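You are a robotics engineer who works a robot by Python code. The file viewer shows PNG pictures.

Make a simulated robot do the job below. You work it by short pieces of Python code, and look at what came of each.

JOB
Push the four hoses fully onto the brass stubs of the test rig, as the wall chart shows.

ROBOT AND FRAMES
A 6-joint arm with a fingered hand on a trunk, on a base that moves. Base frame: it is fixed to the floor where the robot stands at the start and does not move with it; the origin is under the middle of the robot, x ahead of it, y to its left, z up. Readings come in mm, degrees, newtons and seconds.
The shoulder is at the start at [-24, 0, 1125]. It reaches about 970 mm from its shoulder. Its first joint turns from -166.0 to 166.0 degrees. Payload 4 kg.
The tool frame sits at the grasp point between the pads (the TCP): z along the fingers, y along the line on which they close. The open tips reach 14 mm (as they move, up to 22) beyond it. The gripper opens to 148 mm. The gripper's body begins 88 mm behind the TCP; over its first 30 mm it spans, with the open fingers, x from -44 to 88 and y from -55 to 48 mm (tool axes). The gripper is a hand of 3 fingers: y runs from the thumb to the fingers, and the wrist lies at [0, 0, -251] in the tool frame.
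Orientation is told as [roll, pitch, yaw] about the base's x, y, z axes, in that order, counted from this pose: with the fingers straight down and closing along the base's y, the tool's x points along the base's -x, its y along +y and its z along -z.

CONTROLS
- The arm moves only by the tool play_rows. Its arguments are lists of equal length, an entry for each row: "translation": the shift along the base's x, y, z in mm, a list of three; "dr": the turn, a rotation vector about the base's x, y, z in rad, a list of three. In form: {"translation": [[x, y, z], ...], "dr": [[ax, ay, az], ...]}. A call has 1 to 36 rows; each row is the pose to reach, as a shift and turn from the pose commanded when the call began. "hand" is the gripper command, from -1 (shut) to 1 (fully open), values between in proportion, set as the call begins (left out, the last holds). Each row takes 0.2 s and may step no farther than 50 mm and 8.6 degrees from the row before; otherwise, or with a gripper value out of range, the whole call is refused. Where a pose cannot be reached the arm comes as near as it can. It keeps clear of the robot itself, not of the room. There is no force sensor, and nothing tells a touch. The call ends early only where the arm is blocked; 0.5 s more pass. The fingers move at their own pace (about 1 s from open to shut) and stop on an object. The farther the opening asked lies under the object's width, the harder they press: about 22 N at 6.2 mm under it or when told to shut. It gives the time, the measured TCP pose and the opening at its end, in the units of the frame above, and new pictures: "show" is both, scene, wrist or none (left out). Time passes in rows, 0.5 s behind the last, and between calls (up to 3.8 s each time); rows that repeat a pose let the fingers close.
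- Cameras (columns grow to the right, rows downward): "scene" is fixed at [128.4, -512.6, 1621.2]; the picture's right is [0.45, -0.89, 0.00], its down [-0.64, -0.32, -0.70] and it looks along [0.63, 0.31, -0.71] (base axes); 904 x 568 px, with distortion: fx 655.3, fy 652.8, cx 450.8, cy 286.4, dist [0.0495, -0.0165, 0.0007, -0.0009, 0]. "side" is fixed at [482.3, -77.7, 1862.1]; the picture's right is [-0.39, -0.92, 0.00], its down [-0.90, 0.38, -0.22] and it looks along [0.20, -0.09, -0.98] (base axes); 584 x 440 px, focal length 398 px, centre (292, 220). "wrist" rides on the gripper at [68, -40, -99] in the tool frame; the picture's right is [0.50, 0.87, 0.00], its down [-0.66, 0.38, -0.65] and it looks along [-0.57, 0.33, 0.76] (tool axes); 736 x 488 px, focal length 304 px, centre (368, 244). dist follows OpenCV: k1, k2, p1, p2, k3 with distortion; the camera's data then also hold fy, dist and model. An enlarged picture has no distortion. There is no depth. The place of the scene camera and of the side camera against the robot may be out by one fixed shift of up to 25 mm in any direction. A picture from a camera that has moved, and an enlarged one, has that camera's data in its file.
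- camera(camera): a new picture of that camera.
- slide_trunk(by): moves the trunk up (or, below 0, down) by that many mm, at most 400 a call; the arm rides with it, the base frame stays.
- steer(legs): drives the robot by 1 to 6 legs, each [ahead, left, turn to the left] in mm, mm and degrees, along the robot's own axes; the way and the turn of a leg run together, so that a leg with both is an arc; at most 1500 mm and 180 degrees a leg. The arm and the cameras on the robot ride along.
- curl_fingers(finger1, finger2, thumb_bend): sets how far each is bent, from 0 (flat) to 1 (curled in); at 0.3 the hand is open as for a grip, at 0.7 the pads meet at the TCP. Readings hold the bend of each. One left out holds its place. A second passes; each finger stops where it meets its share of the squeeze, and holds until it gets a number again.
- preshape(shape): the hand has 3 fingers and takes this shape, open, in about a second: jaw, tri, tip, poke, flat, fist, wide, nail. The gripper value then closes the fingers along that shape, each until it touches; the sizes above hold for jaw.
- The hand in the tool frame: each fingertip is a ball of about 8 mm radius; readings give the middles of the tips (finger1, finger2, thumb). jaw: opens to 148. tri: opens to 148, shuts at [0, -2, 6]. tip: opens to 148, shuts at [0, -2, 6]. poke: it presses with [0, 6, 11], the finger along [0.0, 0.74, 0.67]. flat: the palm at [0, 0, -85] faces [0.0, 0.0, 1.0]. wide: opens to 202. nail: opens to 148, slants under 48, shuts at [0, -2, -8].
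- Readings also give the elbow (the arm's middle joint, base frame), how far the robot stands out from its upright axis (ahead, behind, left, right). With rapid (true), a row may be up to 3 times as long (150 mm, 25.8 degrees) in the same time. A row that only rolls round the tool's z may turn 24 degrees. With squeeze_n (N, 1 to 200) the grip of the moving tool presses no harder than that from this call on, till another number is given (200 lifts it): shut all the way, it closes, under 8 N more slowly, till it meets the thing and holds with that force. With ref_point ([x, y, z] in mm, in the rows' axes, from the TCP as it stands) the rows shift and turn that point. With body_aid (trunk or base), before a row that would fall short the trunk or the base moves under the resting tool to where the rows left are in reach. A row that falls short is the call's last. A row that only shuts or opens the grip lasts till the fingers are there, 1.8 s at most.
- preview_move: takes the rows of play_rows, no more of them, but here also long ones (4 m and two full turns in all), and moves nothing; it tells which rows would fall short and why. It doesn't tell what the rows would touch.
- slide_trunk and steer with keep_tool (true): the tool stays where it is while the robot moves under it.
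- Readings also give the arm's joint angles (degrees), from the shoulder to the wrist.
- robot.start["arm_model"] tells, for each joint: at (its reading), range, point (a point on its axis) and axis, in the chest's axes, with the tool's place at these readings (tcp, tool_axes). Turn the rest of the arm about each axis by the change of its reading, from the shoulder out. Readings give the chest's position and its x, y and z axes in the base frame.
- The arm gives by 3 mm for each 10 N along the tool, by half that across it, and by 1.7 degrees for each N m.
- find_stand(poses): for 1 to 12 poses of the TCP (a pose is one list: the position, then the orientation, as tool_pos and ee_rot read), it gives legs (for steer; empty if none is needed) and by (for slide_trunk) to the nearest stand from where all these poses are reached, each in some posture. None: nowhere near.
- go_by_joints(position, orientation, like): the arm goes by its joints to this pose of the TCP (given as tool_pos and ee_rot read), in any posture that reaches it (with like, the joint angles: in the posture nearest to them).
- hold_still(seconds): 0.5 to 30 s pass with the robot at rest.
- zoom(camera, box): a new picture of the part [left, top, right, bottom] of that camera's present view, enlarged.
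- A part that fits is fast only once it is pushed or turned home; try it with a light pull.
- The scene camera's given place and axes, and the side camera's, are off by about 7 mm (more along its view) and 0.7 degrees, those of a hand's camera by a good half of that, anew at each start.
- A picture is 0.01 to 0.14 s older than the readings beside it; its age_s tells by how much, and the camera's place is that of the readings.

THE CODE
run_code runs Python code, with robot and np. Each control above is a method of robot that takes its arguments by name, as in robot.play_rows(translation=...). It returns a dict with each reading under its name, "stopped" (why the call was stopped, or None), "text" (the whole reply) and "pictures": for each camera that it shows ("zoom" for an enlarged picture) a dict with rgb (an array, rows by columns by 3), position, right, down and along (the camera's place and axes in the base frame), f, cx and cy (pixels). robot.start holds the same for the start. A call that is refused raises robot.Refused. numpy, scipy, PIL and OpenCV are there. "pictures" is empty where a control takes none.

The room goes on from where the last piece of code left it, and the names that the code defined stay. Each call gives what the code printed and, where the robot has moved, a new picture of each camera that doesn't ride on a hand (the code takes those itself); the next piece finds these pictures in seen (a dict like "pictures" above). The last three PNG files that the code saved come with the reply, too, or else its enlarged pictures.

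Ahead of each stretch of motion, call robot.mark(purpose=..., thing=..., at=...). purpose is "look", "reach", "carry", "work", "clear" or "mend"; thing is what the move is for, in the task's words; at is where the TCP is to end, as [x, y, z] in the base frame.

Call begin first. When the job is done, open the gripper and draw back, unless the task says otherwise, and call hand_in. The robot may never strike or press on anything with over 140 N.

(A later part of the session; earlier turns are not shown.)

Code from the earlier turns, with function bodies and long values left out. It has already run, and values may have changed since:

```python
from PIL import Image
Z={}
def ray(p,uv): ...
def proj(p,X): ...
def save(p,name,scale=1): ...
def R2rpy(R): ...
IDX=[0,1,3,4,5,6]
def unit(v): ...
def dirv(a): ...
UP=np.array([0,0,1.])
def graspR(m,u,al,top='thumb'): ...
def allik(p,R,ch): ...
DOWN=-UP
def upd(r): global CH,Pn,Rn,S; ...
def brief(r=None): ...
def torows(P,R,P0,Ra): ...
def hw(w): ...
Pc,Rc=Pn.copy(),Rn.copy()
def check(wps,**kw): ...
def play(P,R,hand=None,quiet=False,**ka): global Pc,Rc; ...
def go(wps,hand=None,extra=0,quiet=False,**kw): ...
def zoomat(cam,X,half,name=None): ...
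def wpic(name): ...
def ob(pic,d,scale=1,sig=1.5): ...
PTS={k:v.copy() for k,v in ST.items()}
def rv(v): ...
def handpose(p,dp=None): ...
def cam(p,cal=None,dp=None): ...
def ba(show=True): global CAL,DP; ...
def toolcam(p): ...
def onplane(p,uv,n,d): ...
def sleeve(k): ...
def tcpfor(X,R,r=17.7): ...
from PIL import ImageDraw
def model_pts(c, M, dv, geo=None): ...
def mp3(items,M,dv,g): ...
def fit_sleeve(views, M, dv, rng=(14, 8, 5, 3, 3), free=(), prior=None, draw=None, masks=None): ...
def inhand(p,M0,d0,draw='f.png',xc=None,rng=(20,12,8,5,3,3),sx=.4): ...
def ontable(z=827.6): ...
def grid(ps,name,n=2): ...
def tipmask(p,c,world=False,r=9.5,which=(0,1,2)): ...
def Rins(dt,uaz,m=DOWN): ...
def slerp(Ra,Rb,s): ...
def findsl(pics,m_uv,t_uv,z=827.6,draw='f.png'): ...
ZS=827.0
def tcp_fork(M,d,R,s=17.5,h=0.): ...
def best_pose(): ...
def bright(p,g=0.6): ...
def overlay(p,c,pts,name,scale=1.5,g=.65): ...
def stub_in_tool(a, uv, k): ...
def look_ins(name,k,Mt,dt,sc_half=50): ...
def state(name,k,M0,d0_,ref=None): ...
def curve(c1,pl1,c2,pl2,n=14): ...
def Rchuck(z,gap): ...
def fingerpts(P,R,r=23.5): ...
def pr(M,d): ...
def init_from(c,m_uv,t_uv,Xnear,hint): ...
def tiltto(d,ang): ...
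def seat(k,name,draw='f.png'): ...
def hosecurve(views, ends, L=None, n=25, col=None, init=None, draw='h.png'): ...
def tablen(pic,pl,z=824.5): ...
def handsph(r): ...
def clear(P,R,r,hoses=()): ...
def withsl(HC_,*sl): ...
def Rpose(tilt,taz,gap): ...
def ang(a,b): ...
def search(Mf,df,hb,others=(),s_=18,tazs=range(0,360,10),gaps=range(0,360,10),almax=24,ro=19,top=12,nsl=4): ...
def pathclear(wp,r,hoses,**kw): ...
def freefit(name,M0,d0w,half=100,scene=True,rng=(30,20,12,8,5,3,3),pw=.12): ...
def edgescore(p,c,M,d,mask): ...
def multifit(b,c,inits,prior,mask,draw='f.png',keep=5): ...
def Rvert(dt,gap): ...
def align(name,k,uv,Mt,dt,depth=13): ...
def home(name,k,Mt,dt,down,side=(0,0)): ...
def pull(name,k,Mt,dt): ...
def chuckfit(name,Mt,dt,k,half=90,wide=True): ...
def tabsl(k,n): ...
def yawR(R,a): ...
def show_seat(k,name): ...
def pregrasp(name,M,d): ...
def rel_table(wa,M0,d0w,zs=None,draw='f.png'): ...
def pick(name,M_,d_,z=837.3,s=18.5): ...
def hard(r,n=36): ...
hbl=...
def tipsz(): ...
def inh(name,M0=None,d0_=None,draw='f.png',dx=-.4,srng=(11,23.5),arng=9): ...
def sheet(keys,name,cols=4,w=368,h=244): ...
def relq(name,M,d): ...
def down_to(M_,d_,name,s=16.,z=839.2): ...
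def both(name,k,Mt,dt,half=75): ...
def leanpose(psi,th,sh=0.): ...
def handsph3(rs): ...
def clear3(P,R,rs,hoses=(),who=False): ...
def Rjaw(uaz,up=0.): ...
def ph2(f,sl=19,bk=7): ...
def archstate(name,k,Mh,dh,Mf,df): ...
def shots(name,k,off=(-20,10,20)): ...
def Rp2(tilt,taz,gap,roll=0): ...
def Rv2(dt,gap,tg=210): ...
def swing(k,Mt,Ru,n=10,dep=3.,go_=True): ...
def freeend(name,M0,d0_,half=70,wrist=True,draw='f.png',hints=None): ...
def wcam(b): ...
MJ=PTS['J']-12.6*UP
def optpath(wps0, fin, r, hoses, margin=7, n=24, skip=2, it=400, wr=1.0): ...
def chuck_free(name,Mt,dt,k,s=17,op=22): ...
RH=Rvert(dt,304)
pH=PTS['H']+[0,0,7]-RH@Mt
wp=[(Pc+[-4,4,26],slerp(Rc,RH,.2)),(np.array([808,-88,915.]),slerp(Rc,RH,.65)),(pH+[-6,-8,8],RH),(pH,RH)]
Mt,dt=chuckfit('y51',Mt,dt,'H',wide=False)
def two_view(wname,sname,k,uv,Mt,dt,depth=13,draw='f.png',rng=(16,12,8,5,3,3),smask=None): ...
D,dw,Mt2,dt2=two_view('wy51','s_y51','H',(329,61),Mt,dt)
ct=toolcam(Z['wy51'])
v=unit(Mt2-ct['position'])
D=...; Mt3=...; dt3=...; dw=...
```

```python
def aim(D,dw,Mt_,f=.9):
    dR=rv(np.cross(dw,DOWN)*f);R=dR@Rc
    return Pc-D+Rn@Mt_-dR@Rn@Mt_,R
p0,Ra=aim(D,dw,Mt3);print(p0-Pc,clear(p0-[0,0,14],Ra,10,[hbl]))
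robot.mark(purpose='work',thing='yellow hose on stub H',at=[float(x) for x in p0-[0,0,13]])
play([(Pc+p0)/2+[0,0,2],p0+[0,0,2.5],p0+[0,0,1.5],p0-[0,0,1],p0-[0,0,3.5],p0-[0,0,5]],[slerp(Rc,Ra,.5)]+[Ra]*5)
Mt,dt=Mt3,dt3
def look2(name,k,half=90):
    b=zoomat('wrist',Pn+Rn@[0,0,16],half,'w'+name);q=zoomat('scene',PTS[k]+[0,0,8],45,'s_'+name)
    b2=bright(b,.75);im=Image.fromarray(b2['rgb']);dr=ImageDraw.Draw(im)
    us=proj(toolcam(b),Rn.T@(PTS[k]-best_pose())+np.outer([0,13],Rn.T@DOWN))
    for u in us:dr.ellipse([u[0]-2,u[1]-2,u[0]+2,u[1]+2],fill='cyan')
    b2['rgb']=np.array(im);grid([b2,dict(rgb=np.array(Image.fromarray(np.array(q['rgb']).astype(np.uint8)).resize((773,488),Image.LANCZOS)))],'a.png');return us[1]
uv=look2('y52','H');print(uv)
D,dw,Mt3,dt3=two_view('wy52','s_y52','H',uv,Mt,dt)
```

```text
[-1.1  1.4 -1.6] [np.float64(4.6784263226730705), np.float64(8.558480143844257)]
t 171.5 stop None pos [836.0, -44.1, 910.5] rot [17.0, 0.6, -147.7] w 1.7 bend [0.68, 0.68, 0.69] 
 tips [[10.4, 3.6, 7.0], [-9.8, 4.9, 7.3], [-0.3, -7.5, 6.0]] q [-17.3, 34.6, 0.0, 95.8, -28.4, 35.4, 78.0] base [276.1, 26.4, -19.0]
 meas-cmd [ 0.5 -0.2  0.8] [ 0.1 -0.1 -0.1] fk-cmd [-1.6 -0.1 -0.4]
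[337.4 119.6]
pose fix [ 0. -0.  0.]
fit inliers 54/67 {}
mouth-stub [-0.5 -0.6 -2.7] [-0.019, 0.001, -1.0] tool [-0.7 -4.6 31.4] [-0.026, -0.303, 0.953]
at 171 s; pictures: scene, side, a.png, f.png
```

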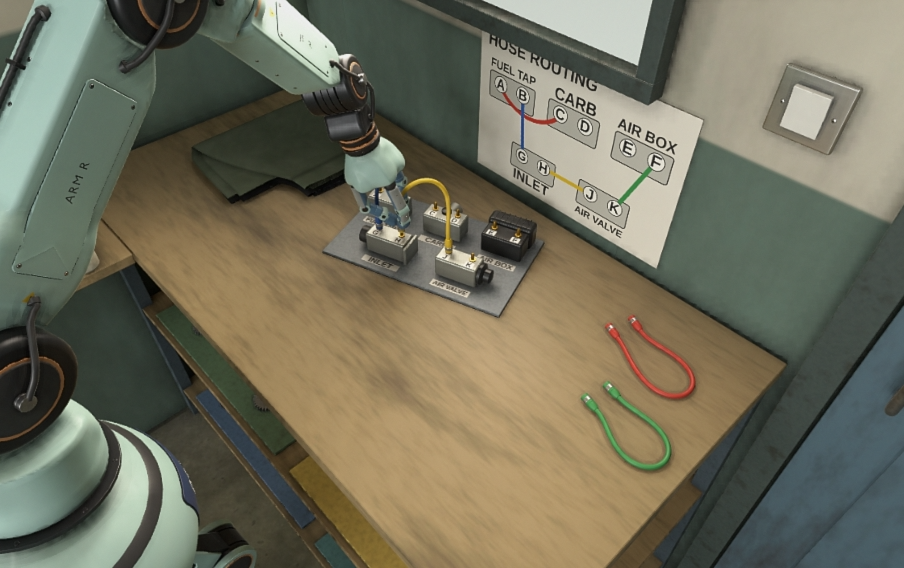

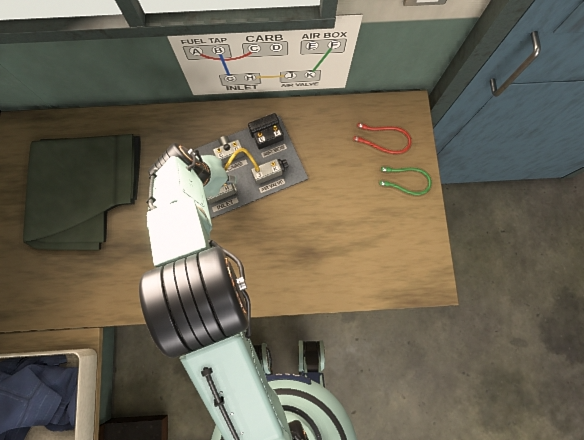

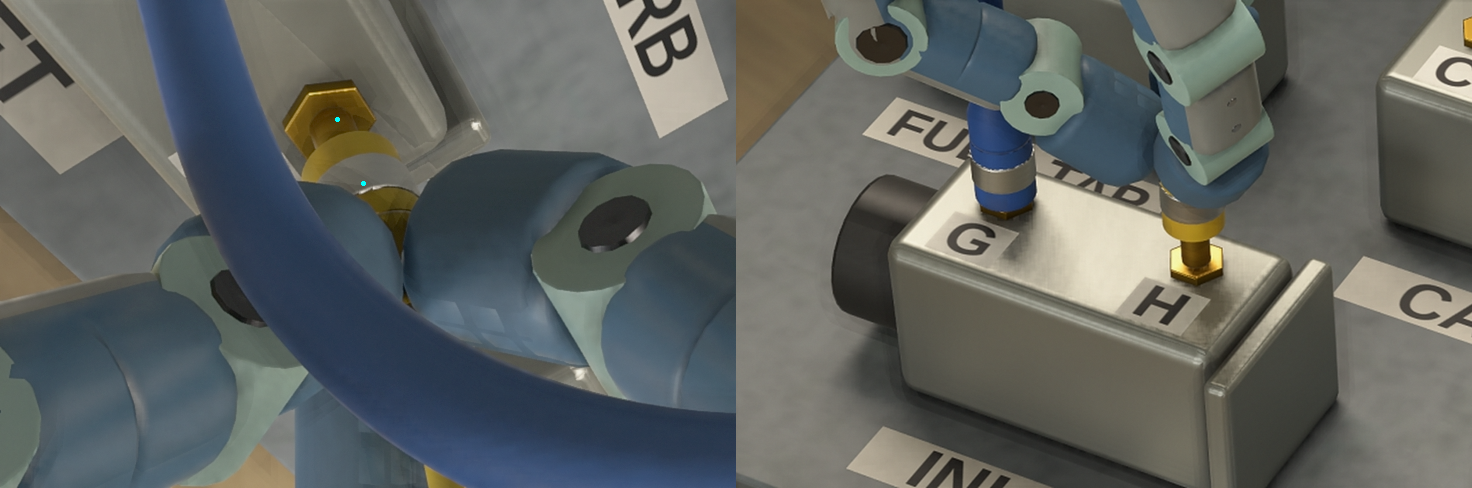

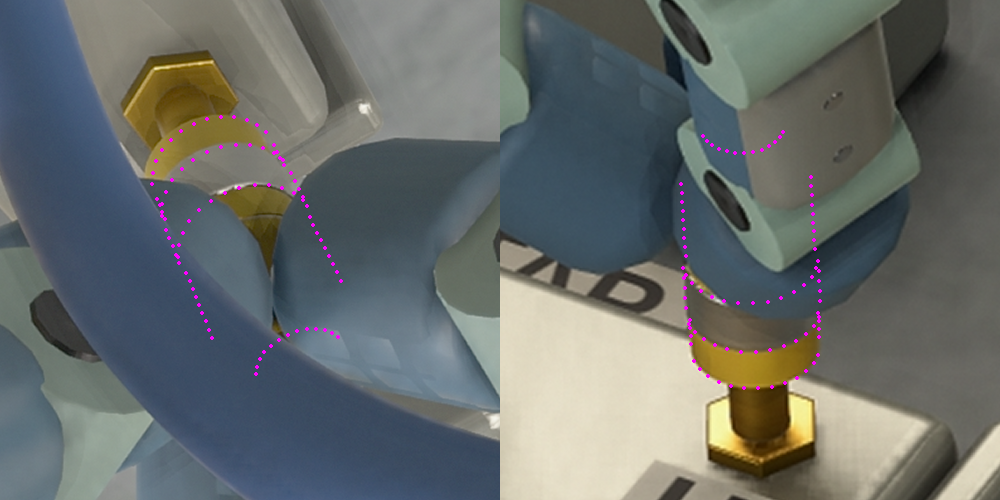

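```python
p=Pc+[.3,.3,0]
play([p-UP*h for h in (1.5,4,6.5,8,8)],[Rc]*5,hand=-1,squeeze_n=200)
uv=look2('y53','H')
D,dw,Mt3,dt3=two_view('wy53','s_y53','H',uv,Mt3,dt3)
```

```text
t 172.6 stop None pos [835.8, -44.0, 905.8] rot [17.1, 0.7, -147.7] w 0.4 bend [0.68, 0.68, 0.7] 
 tips [[9.8, 4.0, 6.1], [-9.8, 4.9, 7.3], [-0.3, -7.5, 6.0]] q [-17.4, 35.1, 0.0, 95.9, -29.0, 34.8, 78.7] base [276.1, 26.4, -19.0]
 meas-cmd [ 0.  -0.4  4.1] [ 0.1 -0.2 -0.1] fk-cmd [-0.   0.6  3. ]
pose fix [0. 0. 0.]
fit inliers 76/84 {}
mouth-stub [-0.  -0.2 -7.4] [-0.023, -0.002, -1.0] tool [-1.2 -4.7 31.5] [-0.033, -0.304, 0.952]
at 173 s; pictures: scene, side, a.png, f.png
```

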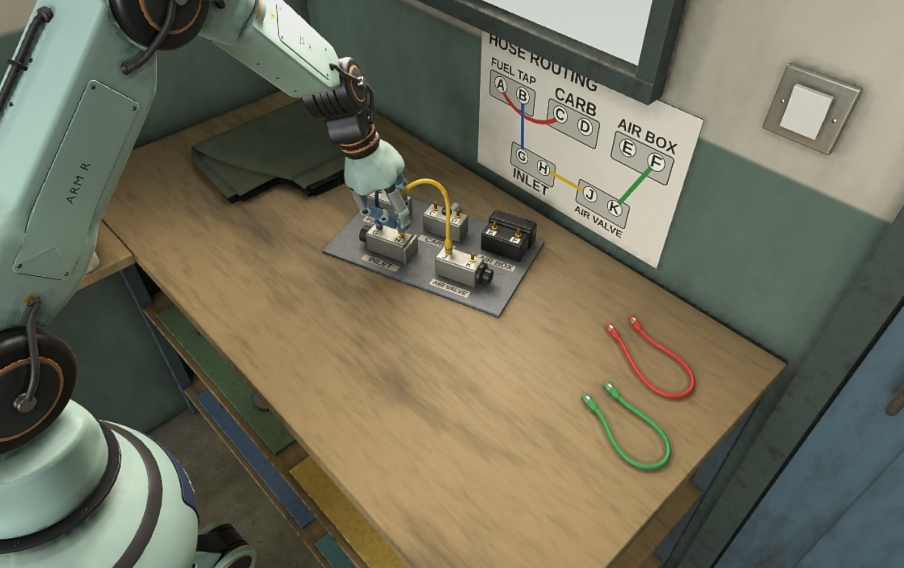

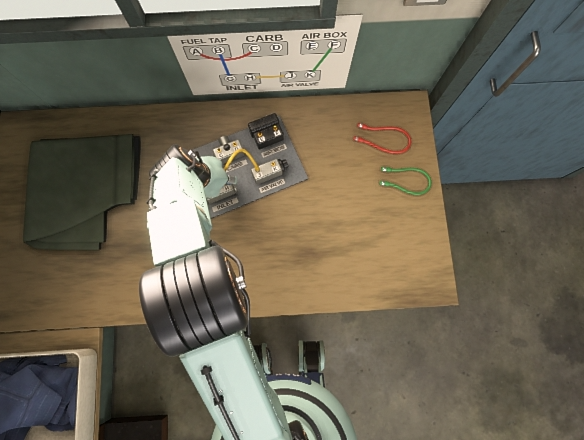

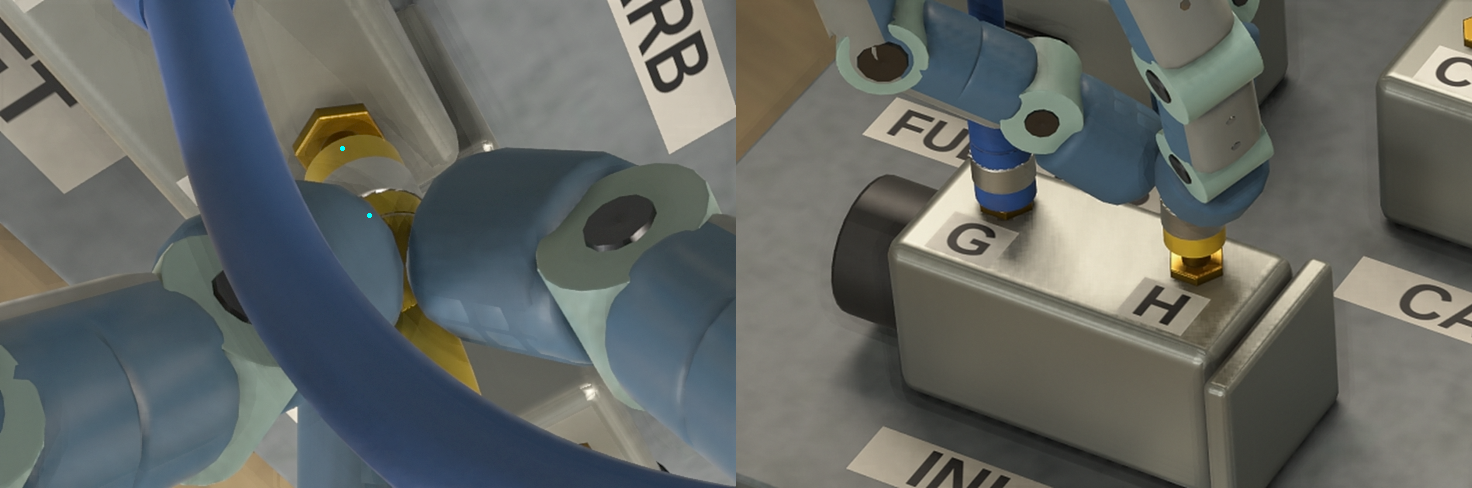

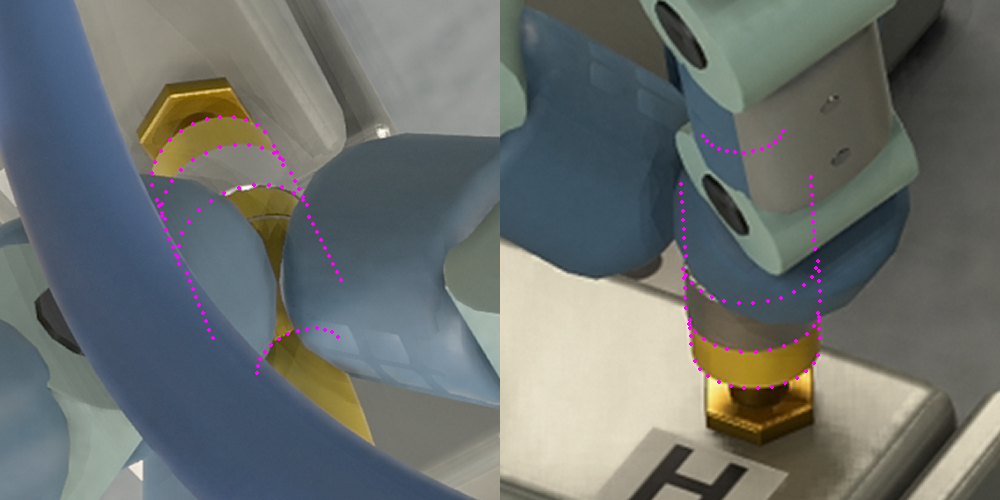

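```python
def push(name,k,Mt,dt,down):
    p=Pc.copy();n=int(np.ceil(down/2.6))
    play([p-UP*down*(i+1)/n for i in range(n)]+[p-UP*down],[Rc]*(n+1))
    uv=look2(name,k);return two_view('w'+name,'s_'+name,k,uv,Mt,dt)
D,dw,Mt3,dt3=push('y54','H',Mt3,dt3,10.5)
```

```text
t 174.0 stop None pos [834.2, -43.5, 898.9] rot [17.4, 0.9, -147.8] w 1.6 bend [0.68, 0.68, 0.7] 
 tips [[9.8, 4.0, 6.1], [-9.8, 4.9, 7.3], [0.7, -7.6, 5.4]] q [-17.4, 35.7, 0.0, 96.0, -29.7, 34.0, 79.6] base [276.1, 26.4, -19.0]
 meas-cmd [-1.6  0.1  7.7] [-0.1 -0.5 -0.2] fk-cmd [0.5 0.9 7.9]
pose fix [ 0. -0.  0.]
fit inliers 77/80 {}
mouth-stub [ -0.2  -0.2 -12.6] [-0.012, -0.009, -1.0] tool [-1.2 -4.1 30.6] [-0.031, -0.298, 0.954]
at 174 s; pictures: scene, side, a.png, f.png
```

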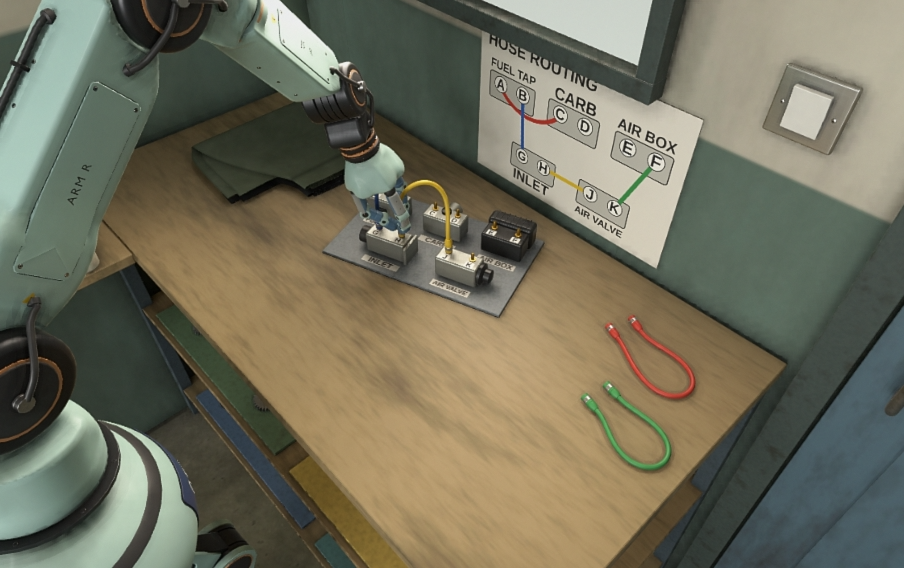

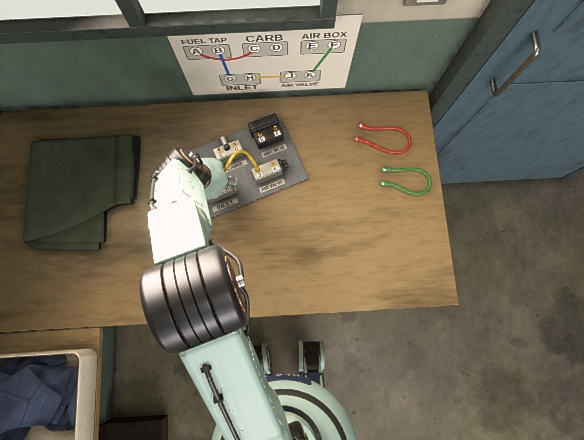

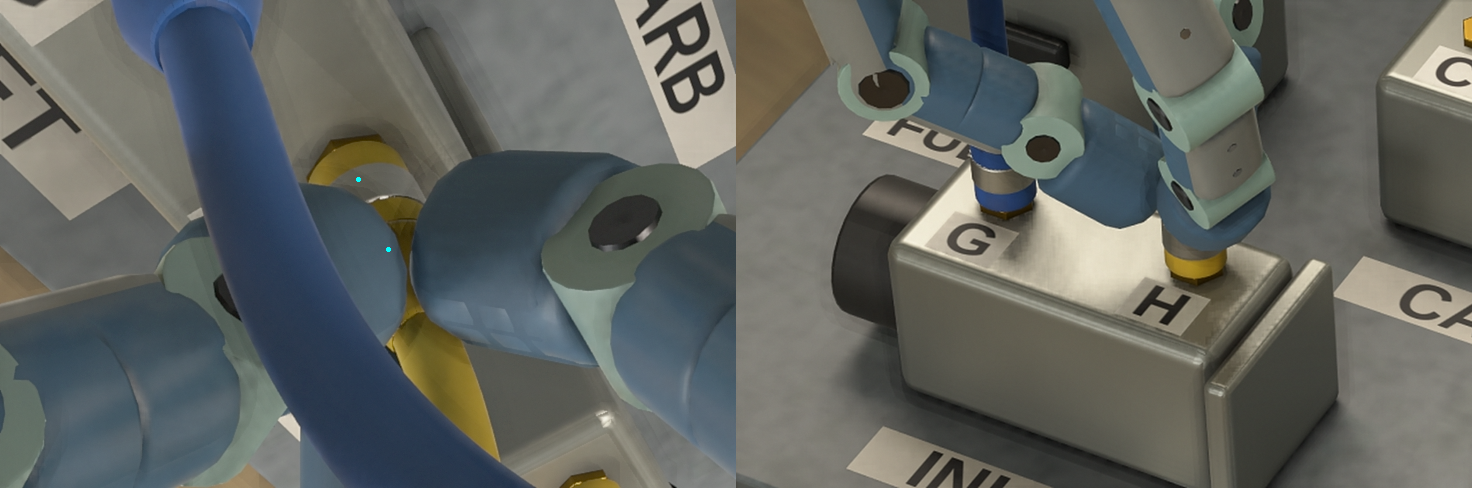

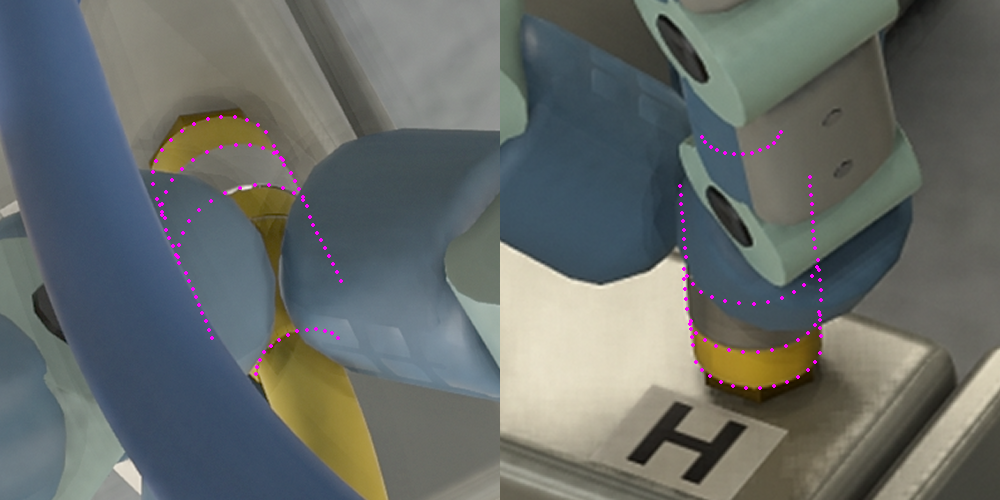

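```python
def pull2(name,k,Mt,dt):
    p=Pc.copy();h=(best_pose()-Pc)[2]+2.2
    play([p+UP*h*f for f in(.35,.7,1,1)],[Rc]*4)
    uv=look2(name,k);return two_view('w'+name,'s_'+name,k,uv,Mt,dt)
D,dw,Mt3,dt3=pull2('y55','H',Mt3,dt3)
X=np.array([850,-90,915.]);a=zoomat('scene',X,90,'s_y55f');b=zoomat('side',X,70,'d_y55f');save(a,'b.png');save(b,'c.png',2)
```

```text
t 174.9 stop None pos [834.5, -43.0, 899.6] rot [17.2, 0.6, -147.7] w 1.2 bend [0.68, 0.68, 0.7] 
 tips [[10.6, 4.9, 7.3], [-9.8, 4.9, 7.3], [-0.4, -8.7, 6.0]] q [-17.3, 35.4, 0.0, 96.0, -29.1, 34.4, 78.9] base [276.1, 26.4, -19.0]
 meas-cmd [-1.3  0.6 -1.6] [-0.  -0.2 -0.1] fk-cmd [-0.2  0.7 -0.8]
pose fix [0. 0. 0.]
fit inliers 60/70 {}
mouth-stub [ -0.1  -0.3 -12.9] [-0.023, -0.035, -0.999] tool [-0.9 -4.  31.9] [-0.048, -0.279, 0.959]
at 175 s; pictures: scene, side, f.png, b.png, c.png
```

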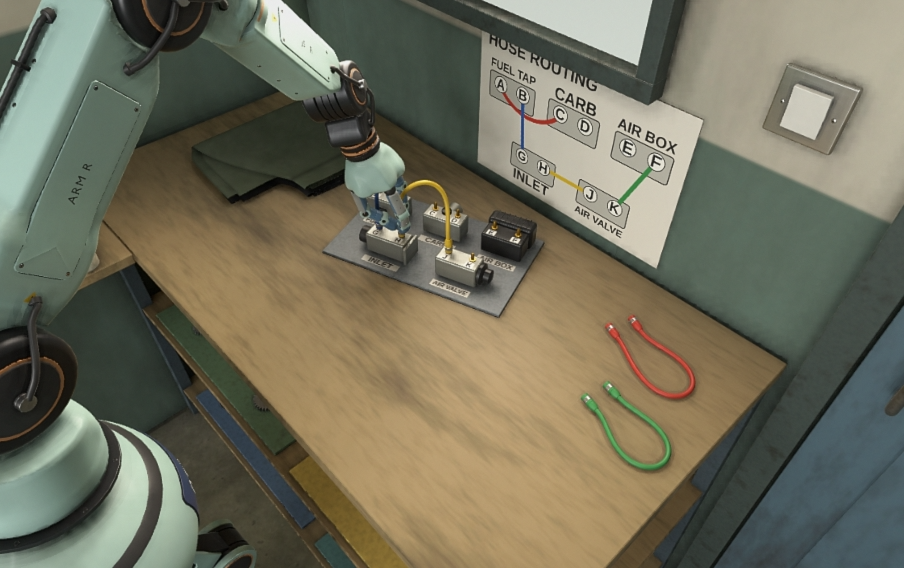

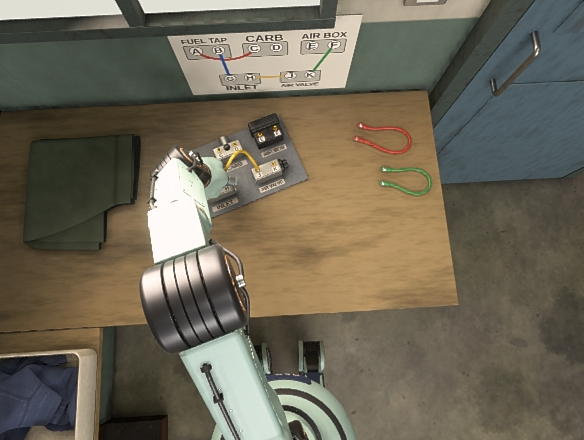

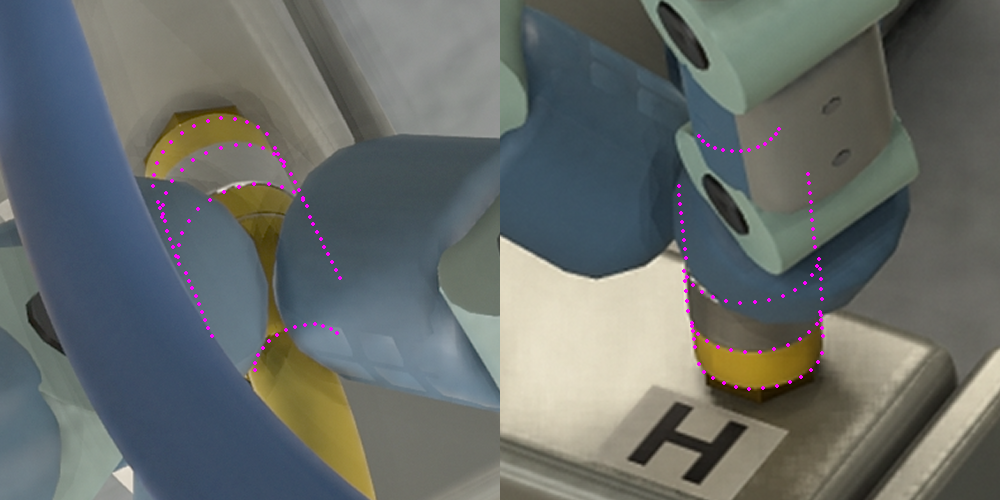

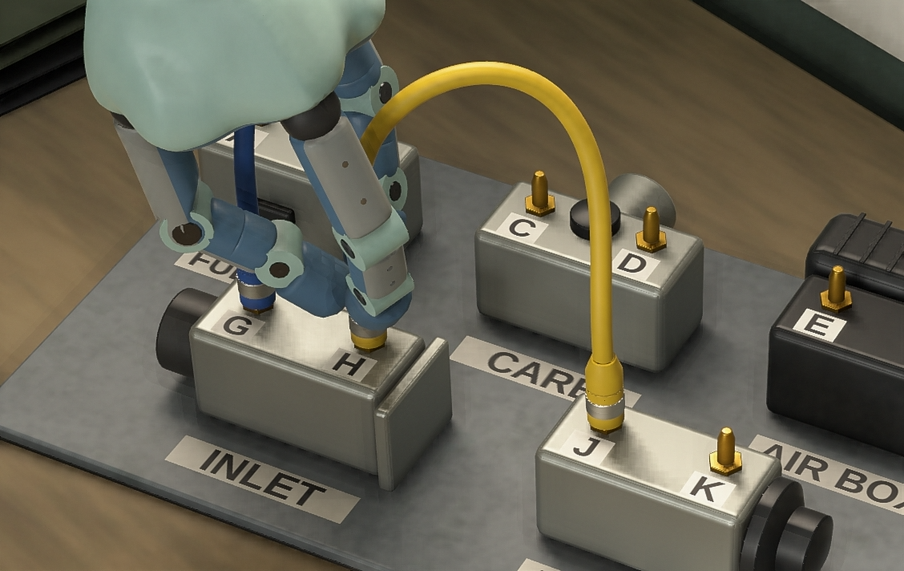

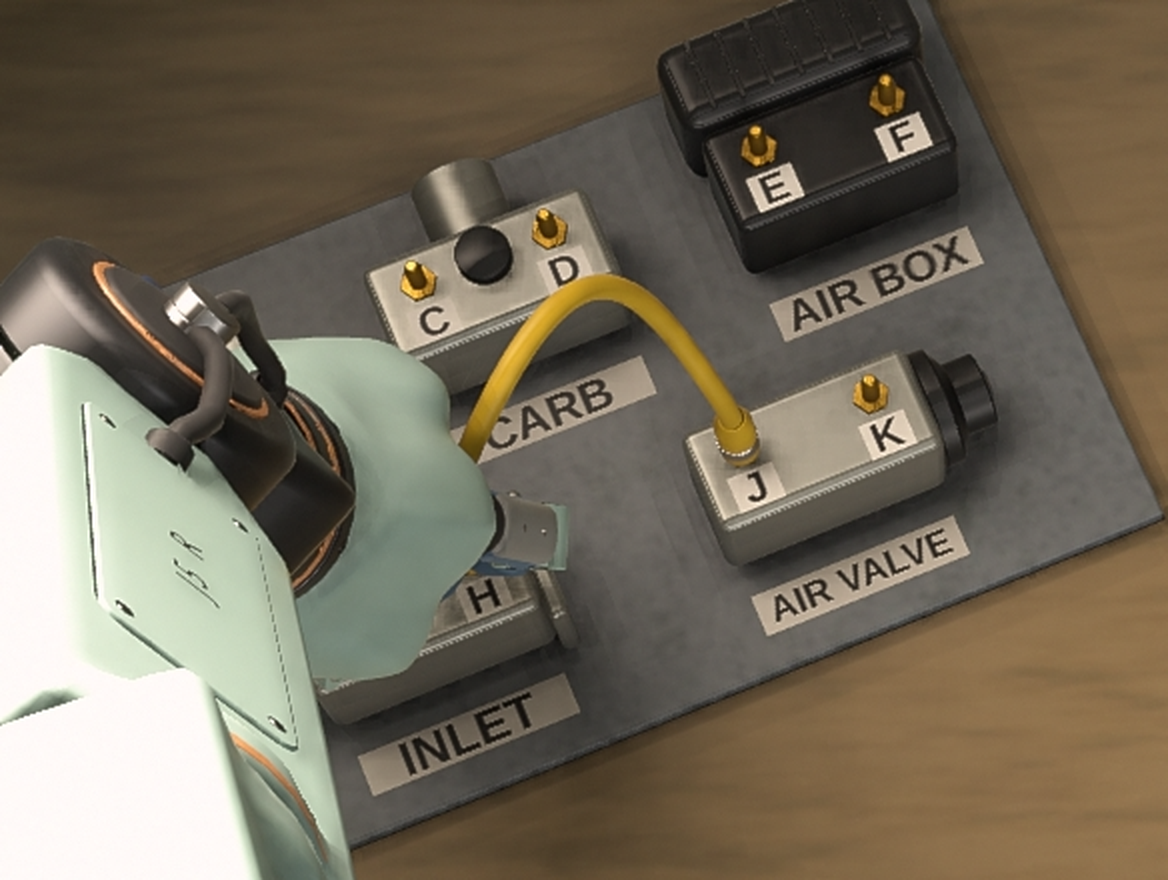

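```python
cs,cd=cam(Z['s_y55f']),cam(Z['d_y55f']);MH=PTS['H']-12.7*UP
HY=hosecurve([(cs,[(603,340),(602,270),(597,195),(583,135),(550,92),(500,73),(450,78),(405,103),(375,137)]),(cd,np.array([(730,405),(700,360),(660,312),(610,286),(565,297),(525,345),(492,400),(472,445)])/2)],(MJ+27*UP,DOWN,MH+27*UP,DOWN),L=228)
print(HY[::2].round(0).astype(int).tolist());hye=withsl(HY,(MJ,DOWN),(MH,DOWN))
b0=np.array(S['robot x, y, heading']);CH0=(CH[0].copy(),CH[1].copy())
def chest(b):
    dR=rv(UP*np.radians(b[2]-b0[2]));return (np.r_[b[:2],0]+dR@(CH0[0]-np.r_[b0[:2],0]),dR@CH0[1])
Mg,dg=tabsl('g2','rg');Mr,dr_=tabsl('r2','rg')
Rg=graspR(dg,UP,38);pg=tcp_fork(Mg,dg,Rg,16.5,.8);Rr=graspR(dr_,UP,38);pr_=tcp_fork(Mr,dr_,Rr,16.5,.8)
dp=unit([0,-np.sin(np.radians(45)),np.cos(np.radians(45))]);Mp=np.array([-1.3,-3.4,20.5])
for u in range(80,181,10):
    R=Rins(dp,u);p=PTS['F']-3*UP-R@Mp;print(u,np.round(clear(p,R,13,[hye]),0),clear3(p,R,(13,13,15),who=True))
```

```text
len 229 cost 2.4
[[838, -138, 896], [838, -137, 905], [840, -136, 914], [845, -133, 926], [853, -129, 944], [858, -121, 962], [859, -111, 976], [854, -99, 984], [846, -86, 985], [837, -73, 979], [831, -63, 968], [831, -57, 954], [834, -55, 938], [836, -52, 922], [837, -49, 907]]
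fit inliers 155/164 {}
g2 [ 730.3 -450.6  824.4] 60.2
fit inliers 149/164 {}
r2 [ 871.3 -446.2  826.4] 48.8
80 [-4. 46.] ([np.float64(-3.5716964677500513)], (np.int64(22), np.int64(18)))
90 [-8. 29.] ([np.float64(-9.063504724539484)], (np.int64(22), np.int64(18)))
100 [-8. 12.] ([np.float64(-7.602238117599471)], (np.int64(22), np.int64(18)))
110 [-1. -2.] ([np.float64(-0.4253927737852461)], (np.int64(22), np.int64(18)))
120 [  4. -12.] ([np.float64(5.9158608325688835)], (np.int64(20), np.int64(19)))
130 [  4. -10.] ([np.float64(5.63495015916347)], (np.int64(20), np.int64(19)))
140 [4. 0.] ([np.float64(5.5524385803590715)], (np.int64(20), np.int64(19)))
150 [ 4. -5.] ([np.float64(5.674411152314695)], (np.int64(20), np.int64(19)))
160 [ 4. -4.] ([np.float64(5.991917229726484)], (np.int64(20), np.int64(19)))
170 [ 5. -0.] ([np.float64(6.320289380553845)], (np.int64(20), np.int64(5)))
180 [ 5. 15.] ([np.float64(6.320289380553845)], (np.int64(20), np.int64(5)))
at 175 s; pictures: f.png
```

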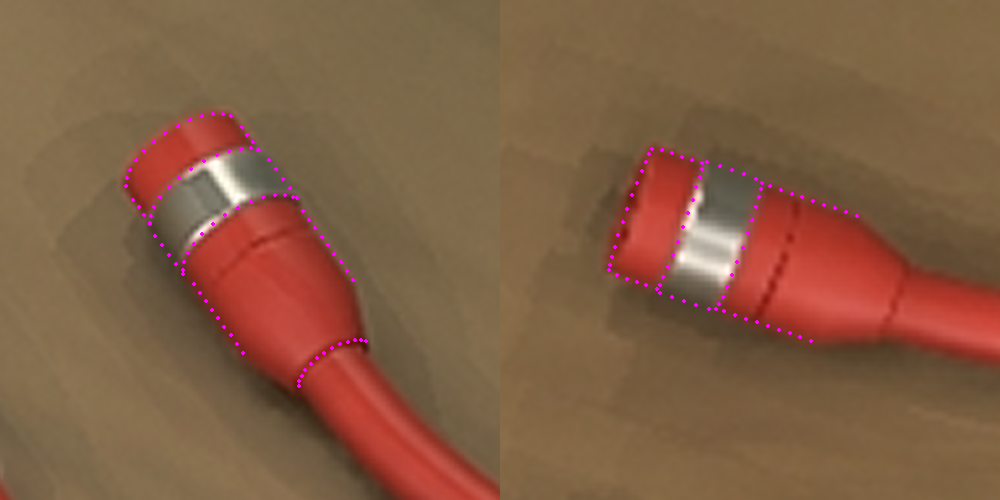

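```python
def Rlean(dt,u,lean): return Rins(dt,u,m=rv(np.cross(UP,dirv(u+180))*np.radians(lean))@DOWN)
for lean in(10,15,20):
  for u in range(90,141,10):
    R=Rlean(dp,u,lean);p=PTS['F']-3*UP-R@Mp;print(lean,u,'tilt %.0f'%ang(R[:,2],DOWN),np.round(clear3(p,R,(13,13,15),[hye]),0))
for b in([222,-175,-19],[232,-150,-19]):
    ch=chest(np.array(b,float));print(b)
    def show(nm,p,R):
        print(' ',nm,[q[IDX].round(0).astype(int).tolist() for q in allik(p,R,ch) if q[5]>0])
    show('pick g',pg,Rg);show('pick r',pr_,Rr)
    R=Rlean(dp,110,15);show('F catch',PTS['F']-3*UP-R@Mp,R)
    dl=-(np.cos(np.radians(49))*UP+np.sin(np.radians(49))*dirv(208))
    for roll in(0,-120,120):
        R=Rp2(32,212,208,roll);show('chuck %d'%roll,PTS['F']-2*UP-17*dl-R@[0,0,6],R)
        R=Rp2(14,48,228,roll);show('  up',PTS['F']+3*UP-R@[0,0,6],R)
    for roll in(0,-120,120):
        R=Rp2(33,225,45,roll);show('free %d'%roll,np.array([898,-257,846.])-R@[0,0,6],R)
        R=Rp2(17,155,335,roll);show('  K',PTS['K']+4*UP-R@[0,0,6],R)
```

```text
10 90 tilt 35 [-2. 38.]
10 100 tilt 35 [-2. 27.]
10 110 tilt 35 [ 2. 18.]
10 120 tilt 35 [ 5. 13.]
10 130 tilt 35 [ 5. 14.]
10 140 tilt 35 [ 5. 14.]
15 90 tilt 30 [ 2. 45.]
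15 100 tilt 30 [ 2. 36.]
15 110 tilt 30 [ 5. 29.]
15 120 tilt 30 [ 5. 23.]
15 130 tilt 30 [ 5. 22.]
15 140 tilt 30 [ 5. 23.]
20 90 tilt 25 [ 5. 52.]
20 100 tilt 25 [ 5. 46.]
20 110 tilt 25 [ 6. 38.]
20 120 tilt 25 [ 5. 32.]
20 130 tilt 25 [ 5. 30.]
20 140 tilt 25 [ 5. 29.]
[222, -175, -19]
  pick g [[29, 64, 66, 54, 76, 42]]
  pick r [[21, 74, 41, 60, 71, 64]]
  F catch [[-25, 60, 49, -37, 61, 93]]
  chuck 0 [[-6, 48, 75, 42, 33, 107]]
    up []
  chuck -120 [[-6, 48, 75, 42, 33, -13]]
    up []
  chuck 120 [[-6, 48, 75, 42, 33, -133]]
    up []
  free 0 [[-1, 54, 71, 47, 41, -98]]
    K [[-21, 40, 89, -20, 30, 43]]
  free -120 [[-1, 54, 71, 47, 41, 142]]
    K [[-21, 40, 88, -20, 30, -78]]
  free 120 [[-1, 54, 71, 47, 41, 22]]
    K [[-21, 40, 88, -20, 30, 163]]
[232, -150, -19]
  pick g [[31, 66, 61, 53, 79, 43]]
  pick r [[23, 77, 34, 58, 74, 66]]
  F catch [[-23, 58, 55, -38, 58, 93]]
  chuck 0 [[-4, 47, 77, 44, 34, 103]]
    up []
  chuck -120 [[-4, 47, 77, 44, 34, -17]]
    up []
  chuck 120 [[-4, 47, 77, 44, 34, -137]]
    up []
  free 0 [[1, 54, 71, 47, 42, -100]]
    K [[-18, 39, 91, -19, 29, 40]]
  free -120 [[1, 54, 71, 47, 42, 140]]
    K [[-18, 39, 91, -19, 29, -80]]
  free 120 [[1, 54, 72, 48, 42, 20]]
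    K [[-18, 39, 91, -19, 29, 160]]
at 175 s; pictures: none, as the robot has not moved
```

```python
for b in([279,-45,-19],[270,-70,-19]):
    ch=chest(np.array(b,float));print(b,'n',.943*b[0]-.332*b[1])
    show('pick g',pg,Rg)
    R=Rlean(dp,115,13);show('F catch',PTS['F']-3*UP-R@Mp,R)
    for roll in(0,-120):
        R=Rp2(32,215,210,roll);show('chuck %d'%roll,PTS['F']-2*UP-17*dl-R@[0,0,6],R)
        for g in(235,250,265):
            R=Rp2(14,g-180,g,roll);p=PTS['F']+3*UP-R@[0,0,6];show('  up %d %s'%(g,np.round(clear3(p+[0,0,10],R,(11,11,11),[hye]),0)),p,R)
    for roll in(0,120):
        R=Rp2(33,245,65,roll);show('free %d'%roll,np.array([910,-266,846.])-R@[0,0,6],R)
        for g in(335,0,20):
            R=Rp2(17,g-180,g,roll);p=PTS['K']+4*UP-R@[0,0,6];show('  K %d %s'%(g,np.round(clear3(p,R,(11,11,11),[hye]),0)),p,R)
```

```text
[279, -45, -19] n 278.037
  pick g [[39, 81, 30, 48, 95, 51]]
  F catch [[-13, 48, 76, -47, 41, 93]]
  chuck 0 [[7, 47, 77, 46, 42, 91]]
    up 235 [ 4. 76.] [[-8, 70, 25, -14, 83, 116]]
    up 250 [ 4. 75.] [[-8, 63, 39, -16, 73, 104]]
    up 265 [ 5. 70.] [[-8, 58, 49, -17, 65, 91]]
  chuck -120 [[7, 47, 77, 46, 42, -29]]
    up 235 [ 4. 30.] [[-8, 70, 25, -14, 83, -4]]
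    up 250 [ 4. 14.] [[-8, 63, 39, -16, 73, -16]]
    up 265 [ 5. 17.] [[-8, 58, 49, -17, 65, -29]]
  free 0 [[12, 66, 45, 37, 70, -112]]
    K 335 [-2.  7.] [[-6, 35, 99, -12, 22, 22]]
    K 0 [-1. -1.] [[-3, 35, 99, 11, 23, -26]]
    K 20 [-2.  3.] [[0, 36, 96, 22, 29, -57]]
  free 120 [[12, 66, 45, 37, 70, 8]]
    K 335 [-2.  7.] [[-6, 35, 99, -12, 22, 142]]
    K 0 [-1. -1.] [[-3, 35, 99, 11, 23, 94]]
    K 20 [-2.  3.] [[0, 36, 96, 22, 29, 63]]
[270, -70, -19] n 277.84999999999997
  pick g [[37, 75, 42, 49, 90, 47]]
  F catch [[-16, 49, 74, -46, 44, 94]]
  chuck 0 [[5, 47, 77, 46, 40, 93]]
    up 235 [ 4. 76.] [[-10, 75, 15, -14, 89, 117], [-10, 77, 9, -14, 92, 116]]
    up 250 [ 4. 75.] [[-11, 65, 36, -16, 75, 106]]
    up 265 [ 5. 70.] [[-11, 60, 46, -17, 67, 93]]
  chuck -120 [[5, 47, 78, 46, 40, -27]]
    up 235 [ 4. 30.] [[-10, 74, 15, -14, 89, -3], [-10, 77, 9, -14, 92, -4]]
    up 250 [ 4. 14.] [[-11, 65, 36, -16, 75, -14]]
    up 265 [ 5. 17.] [[-11, 60, 46, -17, 67, -27]]
  free 0 [[10, 65, 47, 37, 68, -111]]
    K 335 [-2.  7.] [[-9, 35, 98, -14, 23, 27]]
    K 0 [-1. -1.] [[-6, 35, 99, 8, 23, -20]]
    K 20 [-2.  3.] [[-3, 36, 96, 20, 28, -53]]
  free 120 [[10, 65, 47, 37, 68, 9]]
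    K 335 [-2.  7.] [[-9, 35, 98, -14, 23, 147]]
    K 0 [-1. -1.] [[-6, 35, 99, 8, 23, 100]]
    K 20 [-2.  3.] [[-3, 36, 96, 20, 28, 67]]
at 175 s; pictures: none, as the robot has not moved
```

```python
Mg[2]=ZS;pg=tcp_fork(Mg,dg,Rg,16.5,.8);tgt=pg+[4,88,50];print(pg,tgt)
hb4=np.c_[hbl[:,:3],hbl[:,3]] if hbl.shape[1]>3 else hbl
wp=optpath([(Pc+[-4,4,40],Rc),(Pc+[-35,10,85],Rc),(np.array([740,-130,985.]),slerp(Rc,Rg,.35))],[(tgt,Rg)],18,[hbl,hye],margin=6,n=60,skip=1,it=500,wr=1.)
for w in wp:print(w[0],R2rpy(w[1]))
check(wp,vmax=36,wmax=7);pathclear(wp,18,[hbl,hye],vmax=14,wmax=7)
```

```text
[ 722.1 -464.9  838. ] [ 726.1 -376.9  888. ]
cost 183.31592661591142 65.11436671951556
[825.7 -40.9 939.3] [  17.     0.6 -147.8]
[800.8 -33.6 986.1] [  17.1    0.5 -147.6]
[ 740.1 -130.   985. ] [  -6.6    9.3 -168.8]
[ 726.1 -376.9  888. ] [-52.    0.  150.2]
rows 19 min [-18.6  18.9  43.1 -28.2  35.6  34.3   0. ] max [ 38.2  70.1 106.7  48.6  92.4  77.9   0.2] end [38.2 70.1 43.1 48.6 92.4 49.4  0. ] maxstep [ 6.4  7.5 10.2 10.9  5.8  9.1  0.2]
[[ 12  19  31  44  58  74  87  94  96  97 100 104 107 111 116 117 117 118 118 117 116 115 115 114 112 111 111 109 103  97  91  84  77  70  63  55  50  48]
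 [ 10  10  12  18  24  29  37  43  48  56  67  81  96 112 127 138 147 155 164 173 182 191 201 211 221 232 242 253 264 275 287 298 310 323 335 348 357 362]
 [  4   3   3   4   6  11  18  22  24  24  27  30  38  49  62  74  83  91  96 100 105 110 116 123 128 133 140 147 154 163 172 181 190 200 211 222 230 234]]
at 175 s; pictures: none, as the robot has not moved
```

```python
wp=[(Pc+[-1,0.5,6],Rc)]+wp
robot.mark(purpose='clear',thing='yellow hose',at=[float(x) for x in tgt])
go(wp,hand=hw(19),vmax=32,wmax=7)
seat('H','s_y56',draw='b.png')
X=np.array([860,-70,915.]);a=zoomat('scene',X,110,'s_y56f');b=zoomat('side',X,70,'d_y56f');save(a,'a.png');save(b,'c.png',2)
```

```text
t 179.1 stop None pos [725.9, -377.6, 888.7] rot [-52.1, -0.2, 150.4] w 19.5 bend [0.65, 0.65, 0.65] 
 tips [[14.8, 9.0, 6.5], [-15.4, 8.4, 5.9], [-0.2, -17.3, 5.6]] q [38.1, 70.2, 0.0, 42.7, 48.5, 92.8, 49.7] base [276.1, 26.4, -19.0]
 meas-cmd [-0.2 -0.7  0.7] [0.2 0.1 0.2] fk-cmd [0.5 0.1 1.6]
fit inliers 25/30 {}
H mouth-tip [ -0.3   0.7 -15.3] [-0.078, -0.028, -0.997]
at 179 s; pictures: scene, side, b.png, a.png, c.png
```

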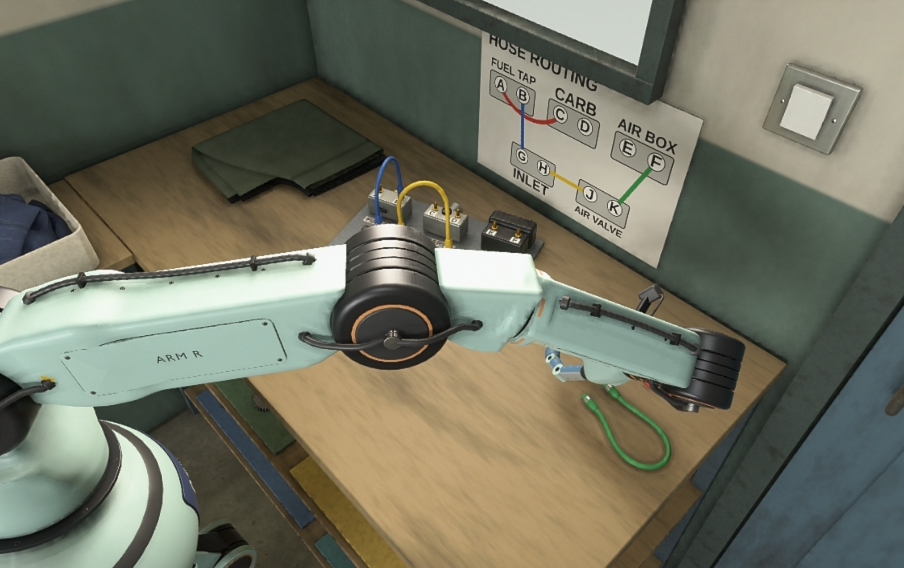

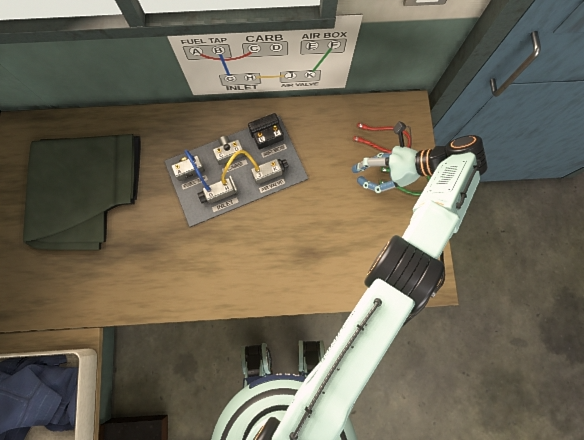

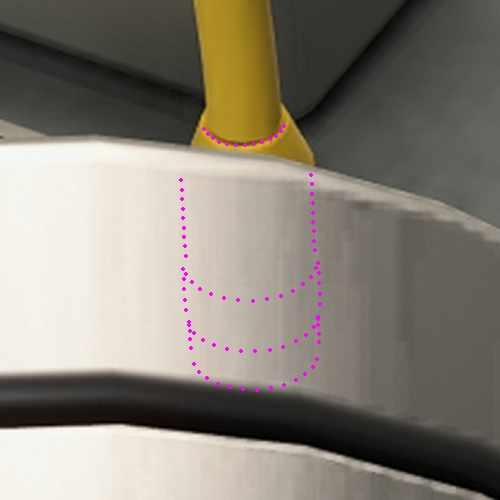

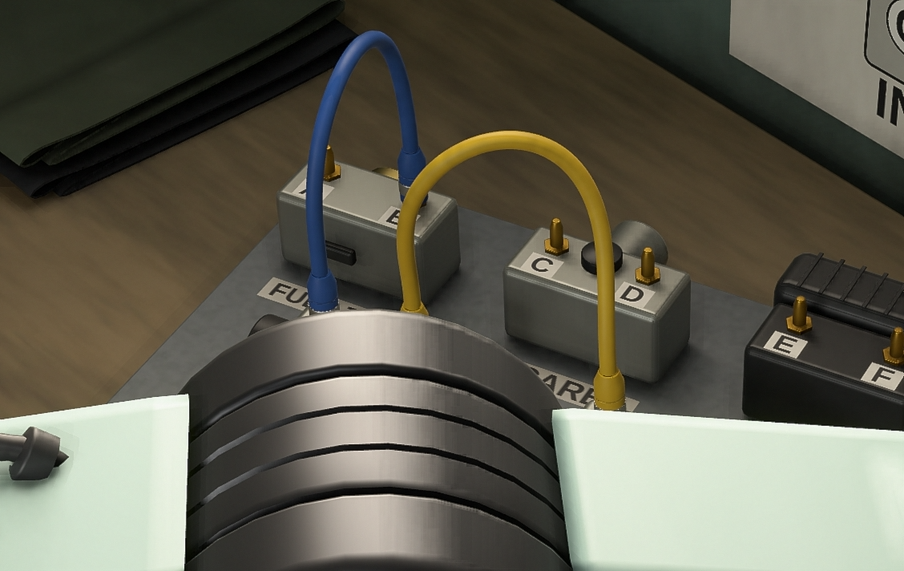

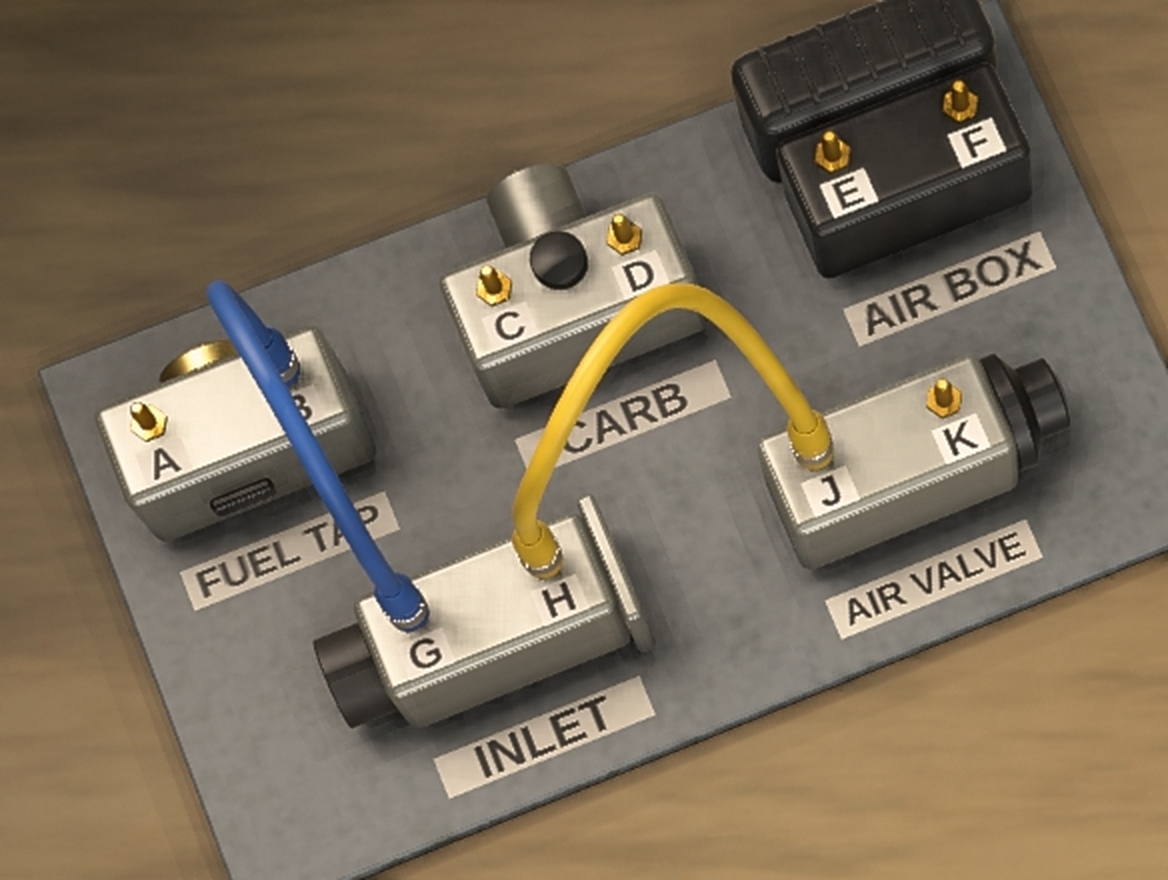

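```python
cs,cd=cam(Z['s_y56f']),cam(Z['d_y56f'])
HY=hosecurve([(cs,[(608,360),(607,300),(602,230),(585,182),(550,150),(505,139),(460,152),(425,180),(406,220),(405,265),(412,298)]),(cd,np.array([(803,415),(775,370),(735,322),(685,295),(640,308),(595,360),(558,425),(532,485),(527,520)])/2)],(MJ+27*UP,DOWN,MH+27*UP,DOWN),L=228)
print(HY[::3].round(0).astype(int).tolist());hye=withsl(HY,(MJ,DOWN),(MH,DOWN))
robot.mark(purpose='reach',thing='green hose',at=[float(x) for x in pg])
r=robot.steer(legs=[[26,-92,0]]);upd(r);Pc,Rc=Pn.copy(),Rn.copy();brief();print(r['stopped'])
```

```text
len 229 cost 2.4
[[838, -138, 896], [838, -136, 906], [845, -133, 921], [856, -125, 949], [858, -111, 974], [849, -92, 985], [838, -75, 981], [830, -61, 965], [829, -52, 942], [834, -48, 916]]
t 180.4 stop None pos [718.7, -474.3, 889.6] rot [-52.1, -0.1, 150.2] w 19.5 bend [0.65, 0.65, 0.65] 
 tips [[14.8, 9.0, 6.5], [-15.4, 8.4, 5.9], [-0.2, -17.3, 5.6]] q [38.1, 70.1, 0.0, 42.9, 48.5, 92.6, 49.5] base [271.6, -72.5, -19.1]
None
at 180 s; pictures: scene, side
```

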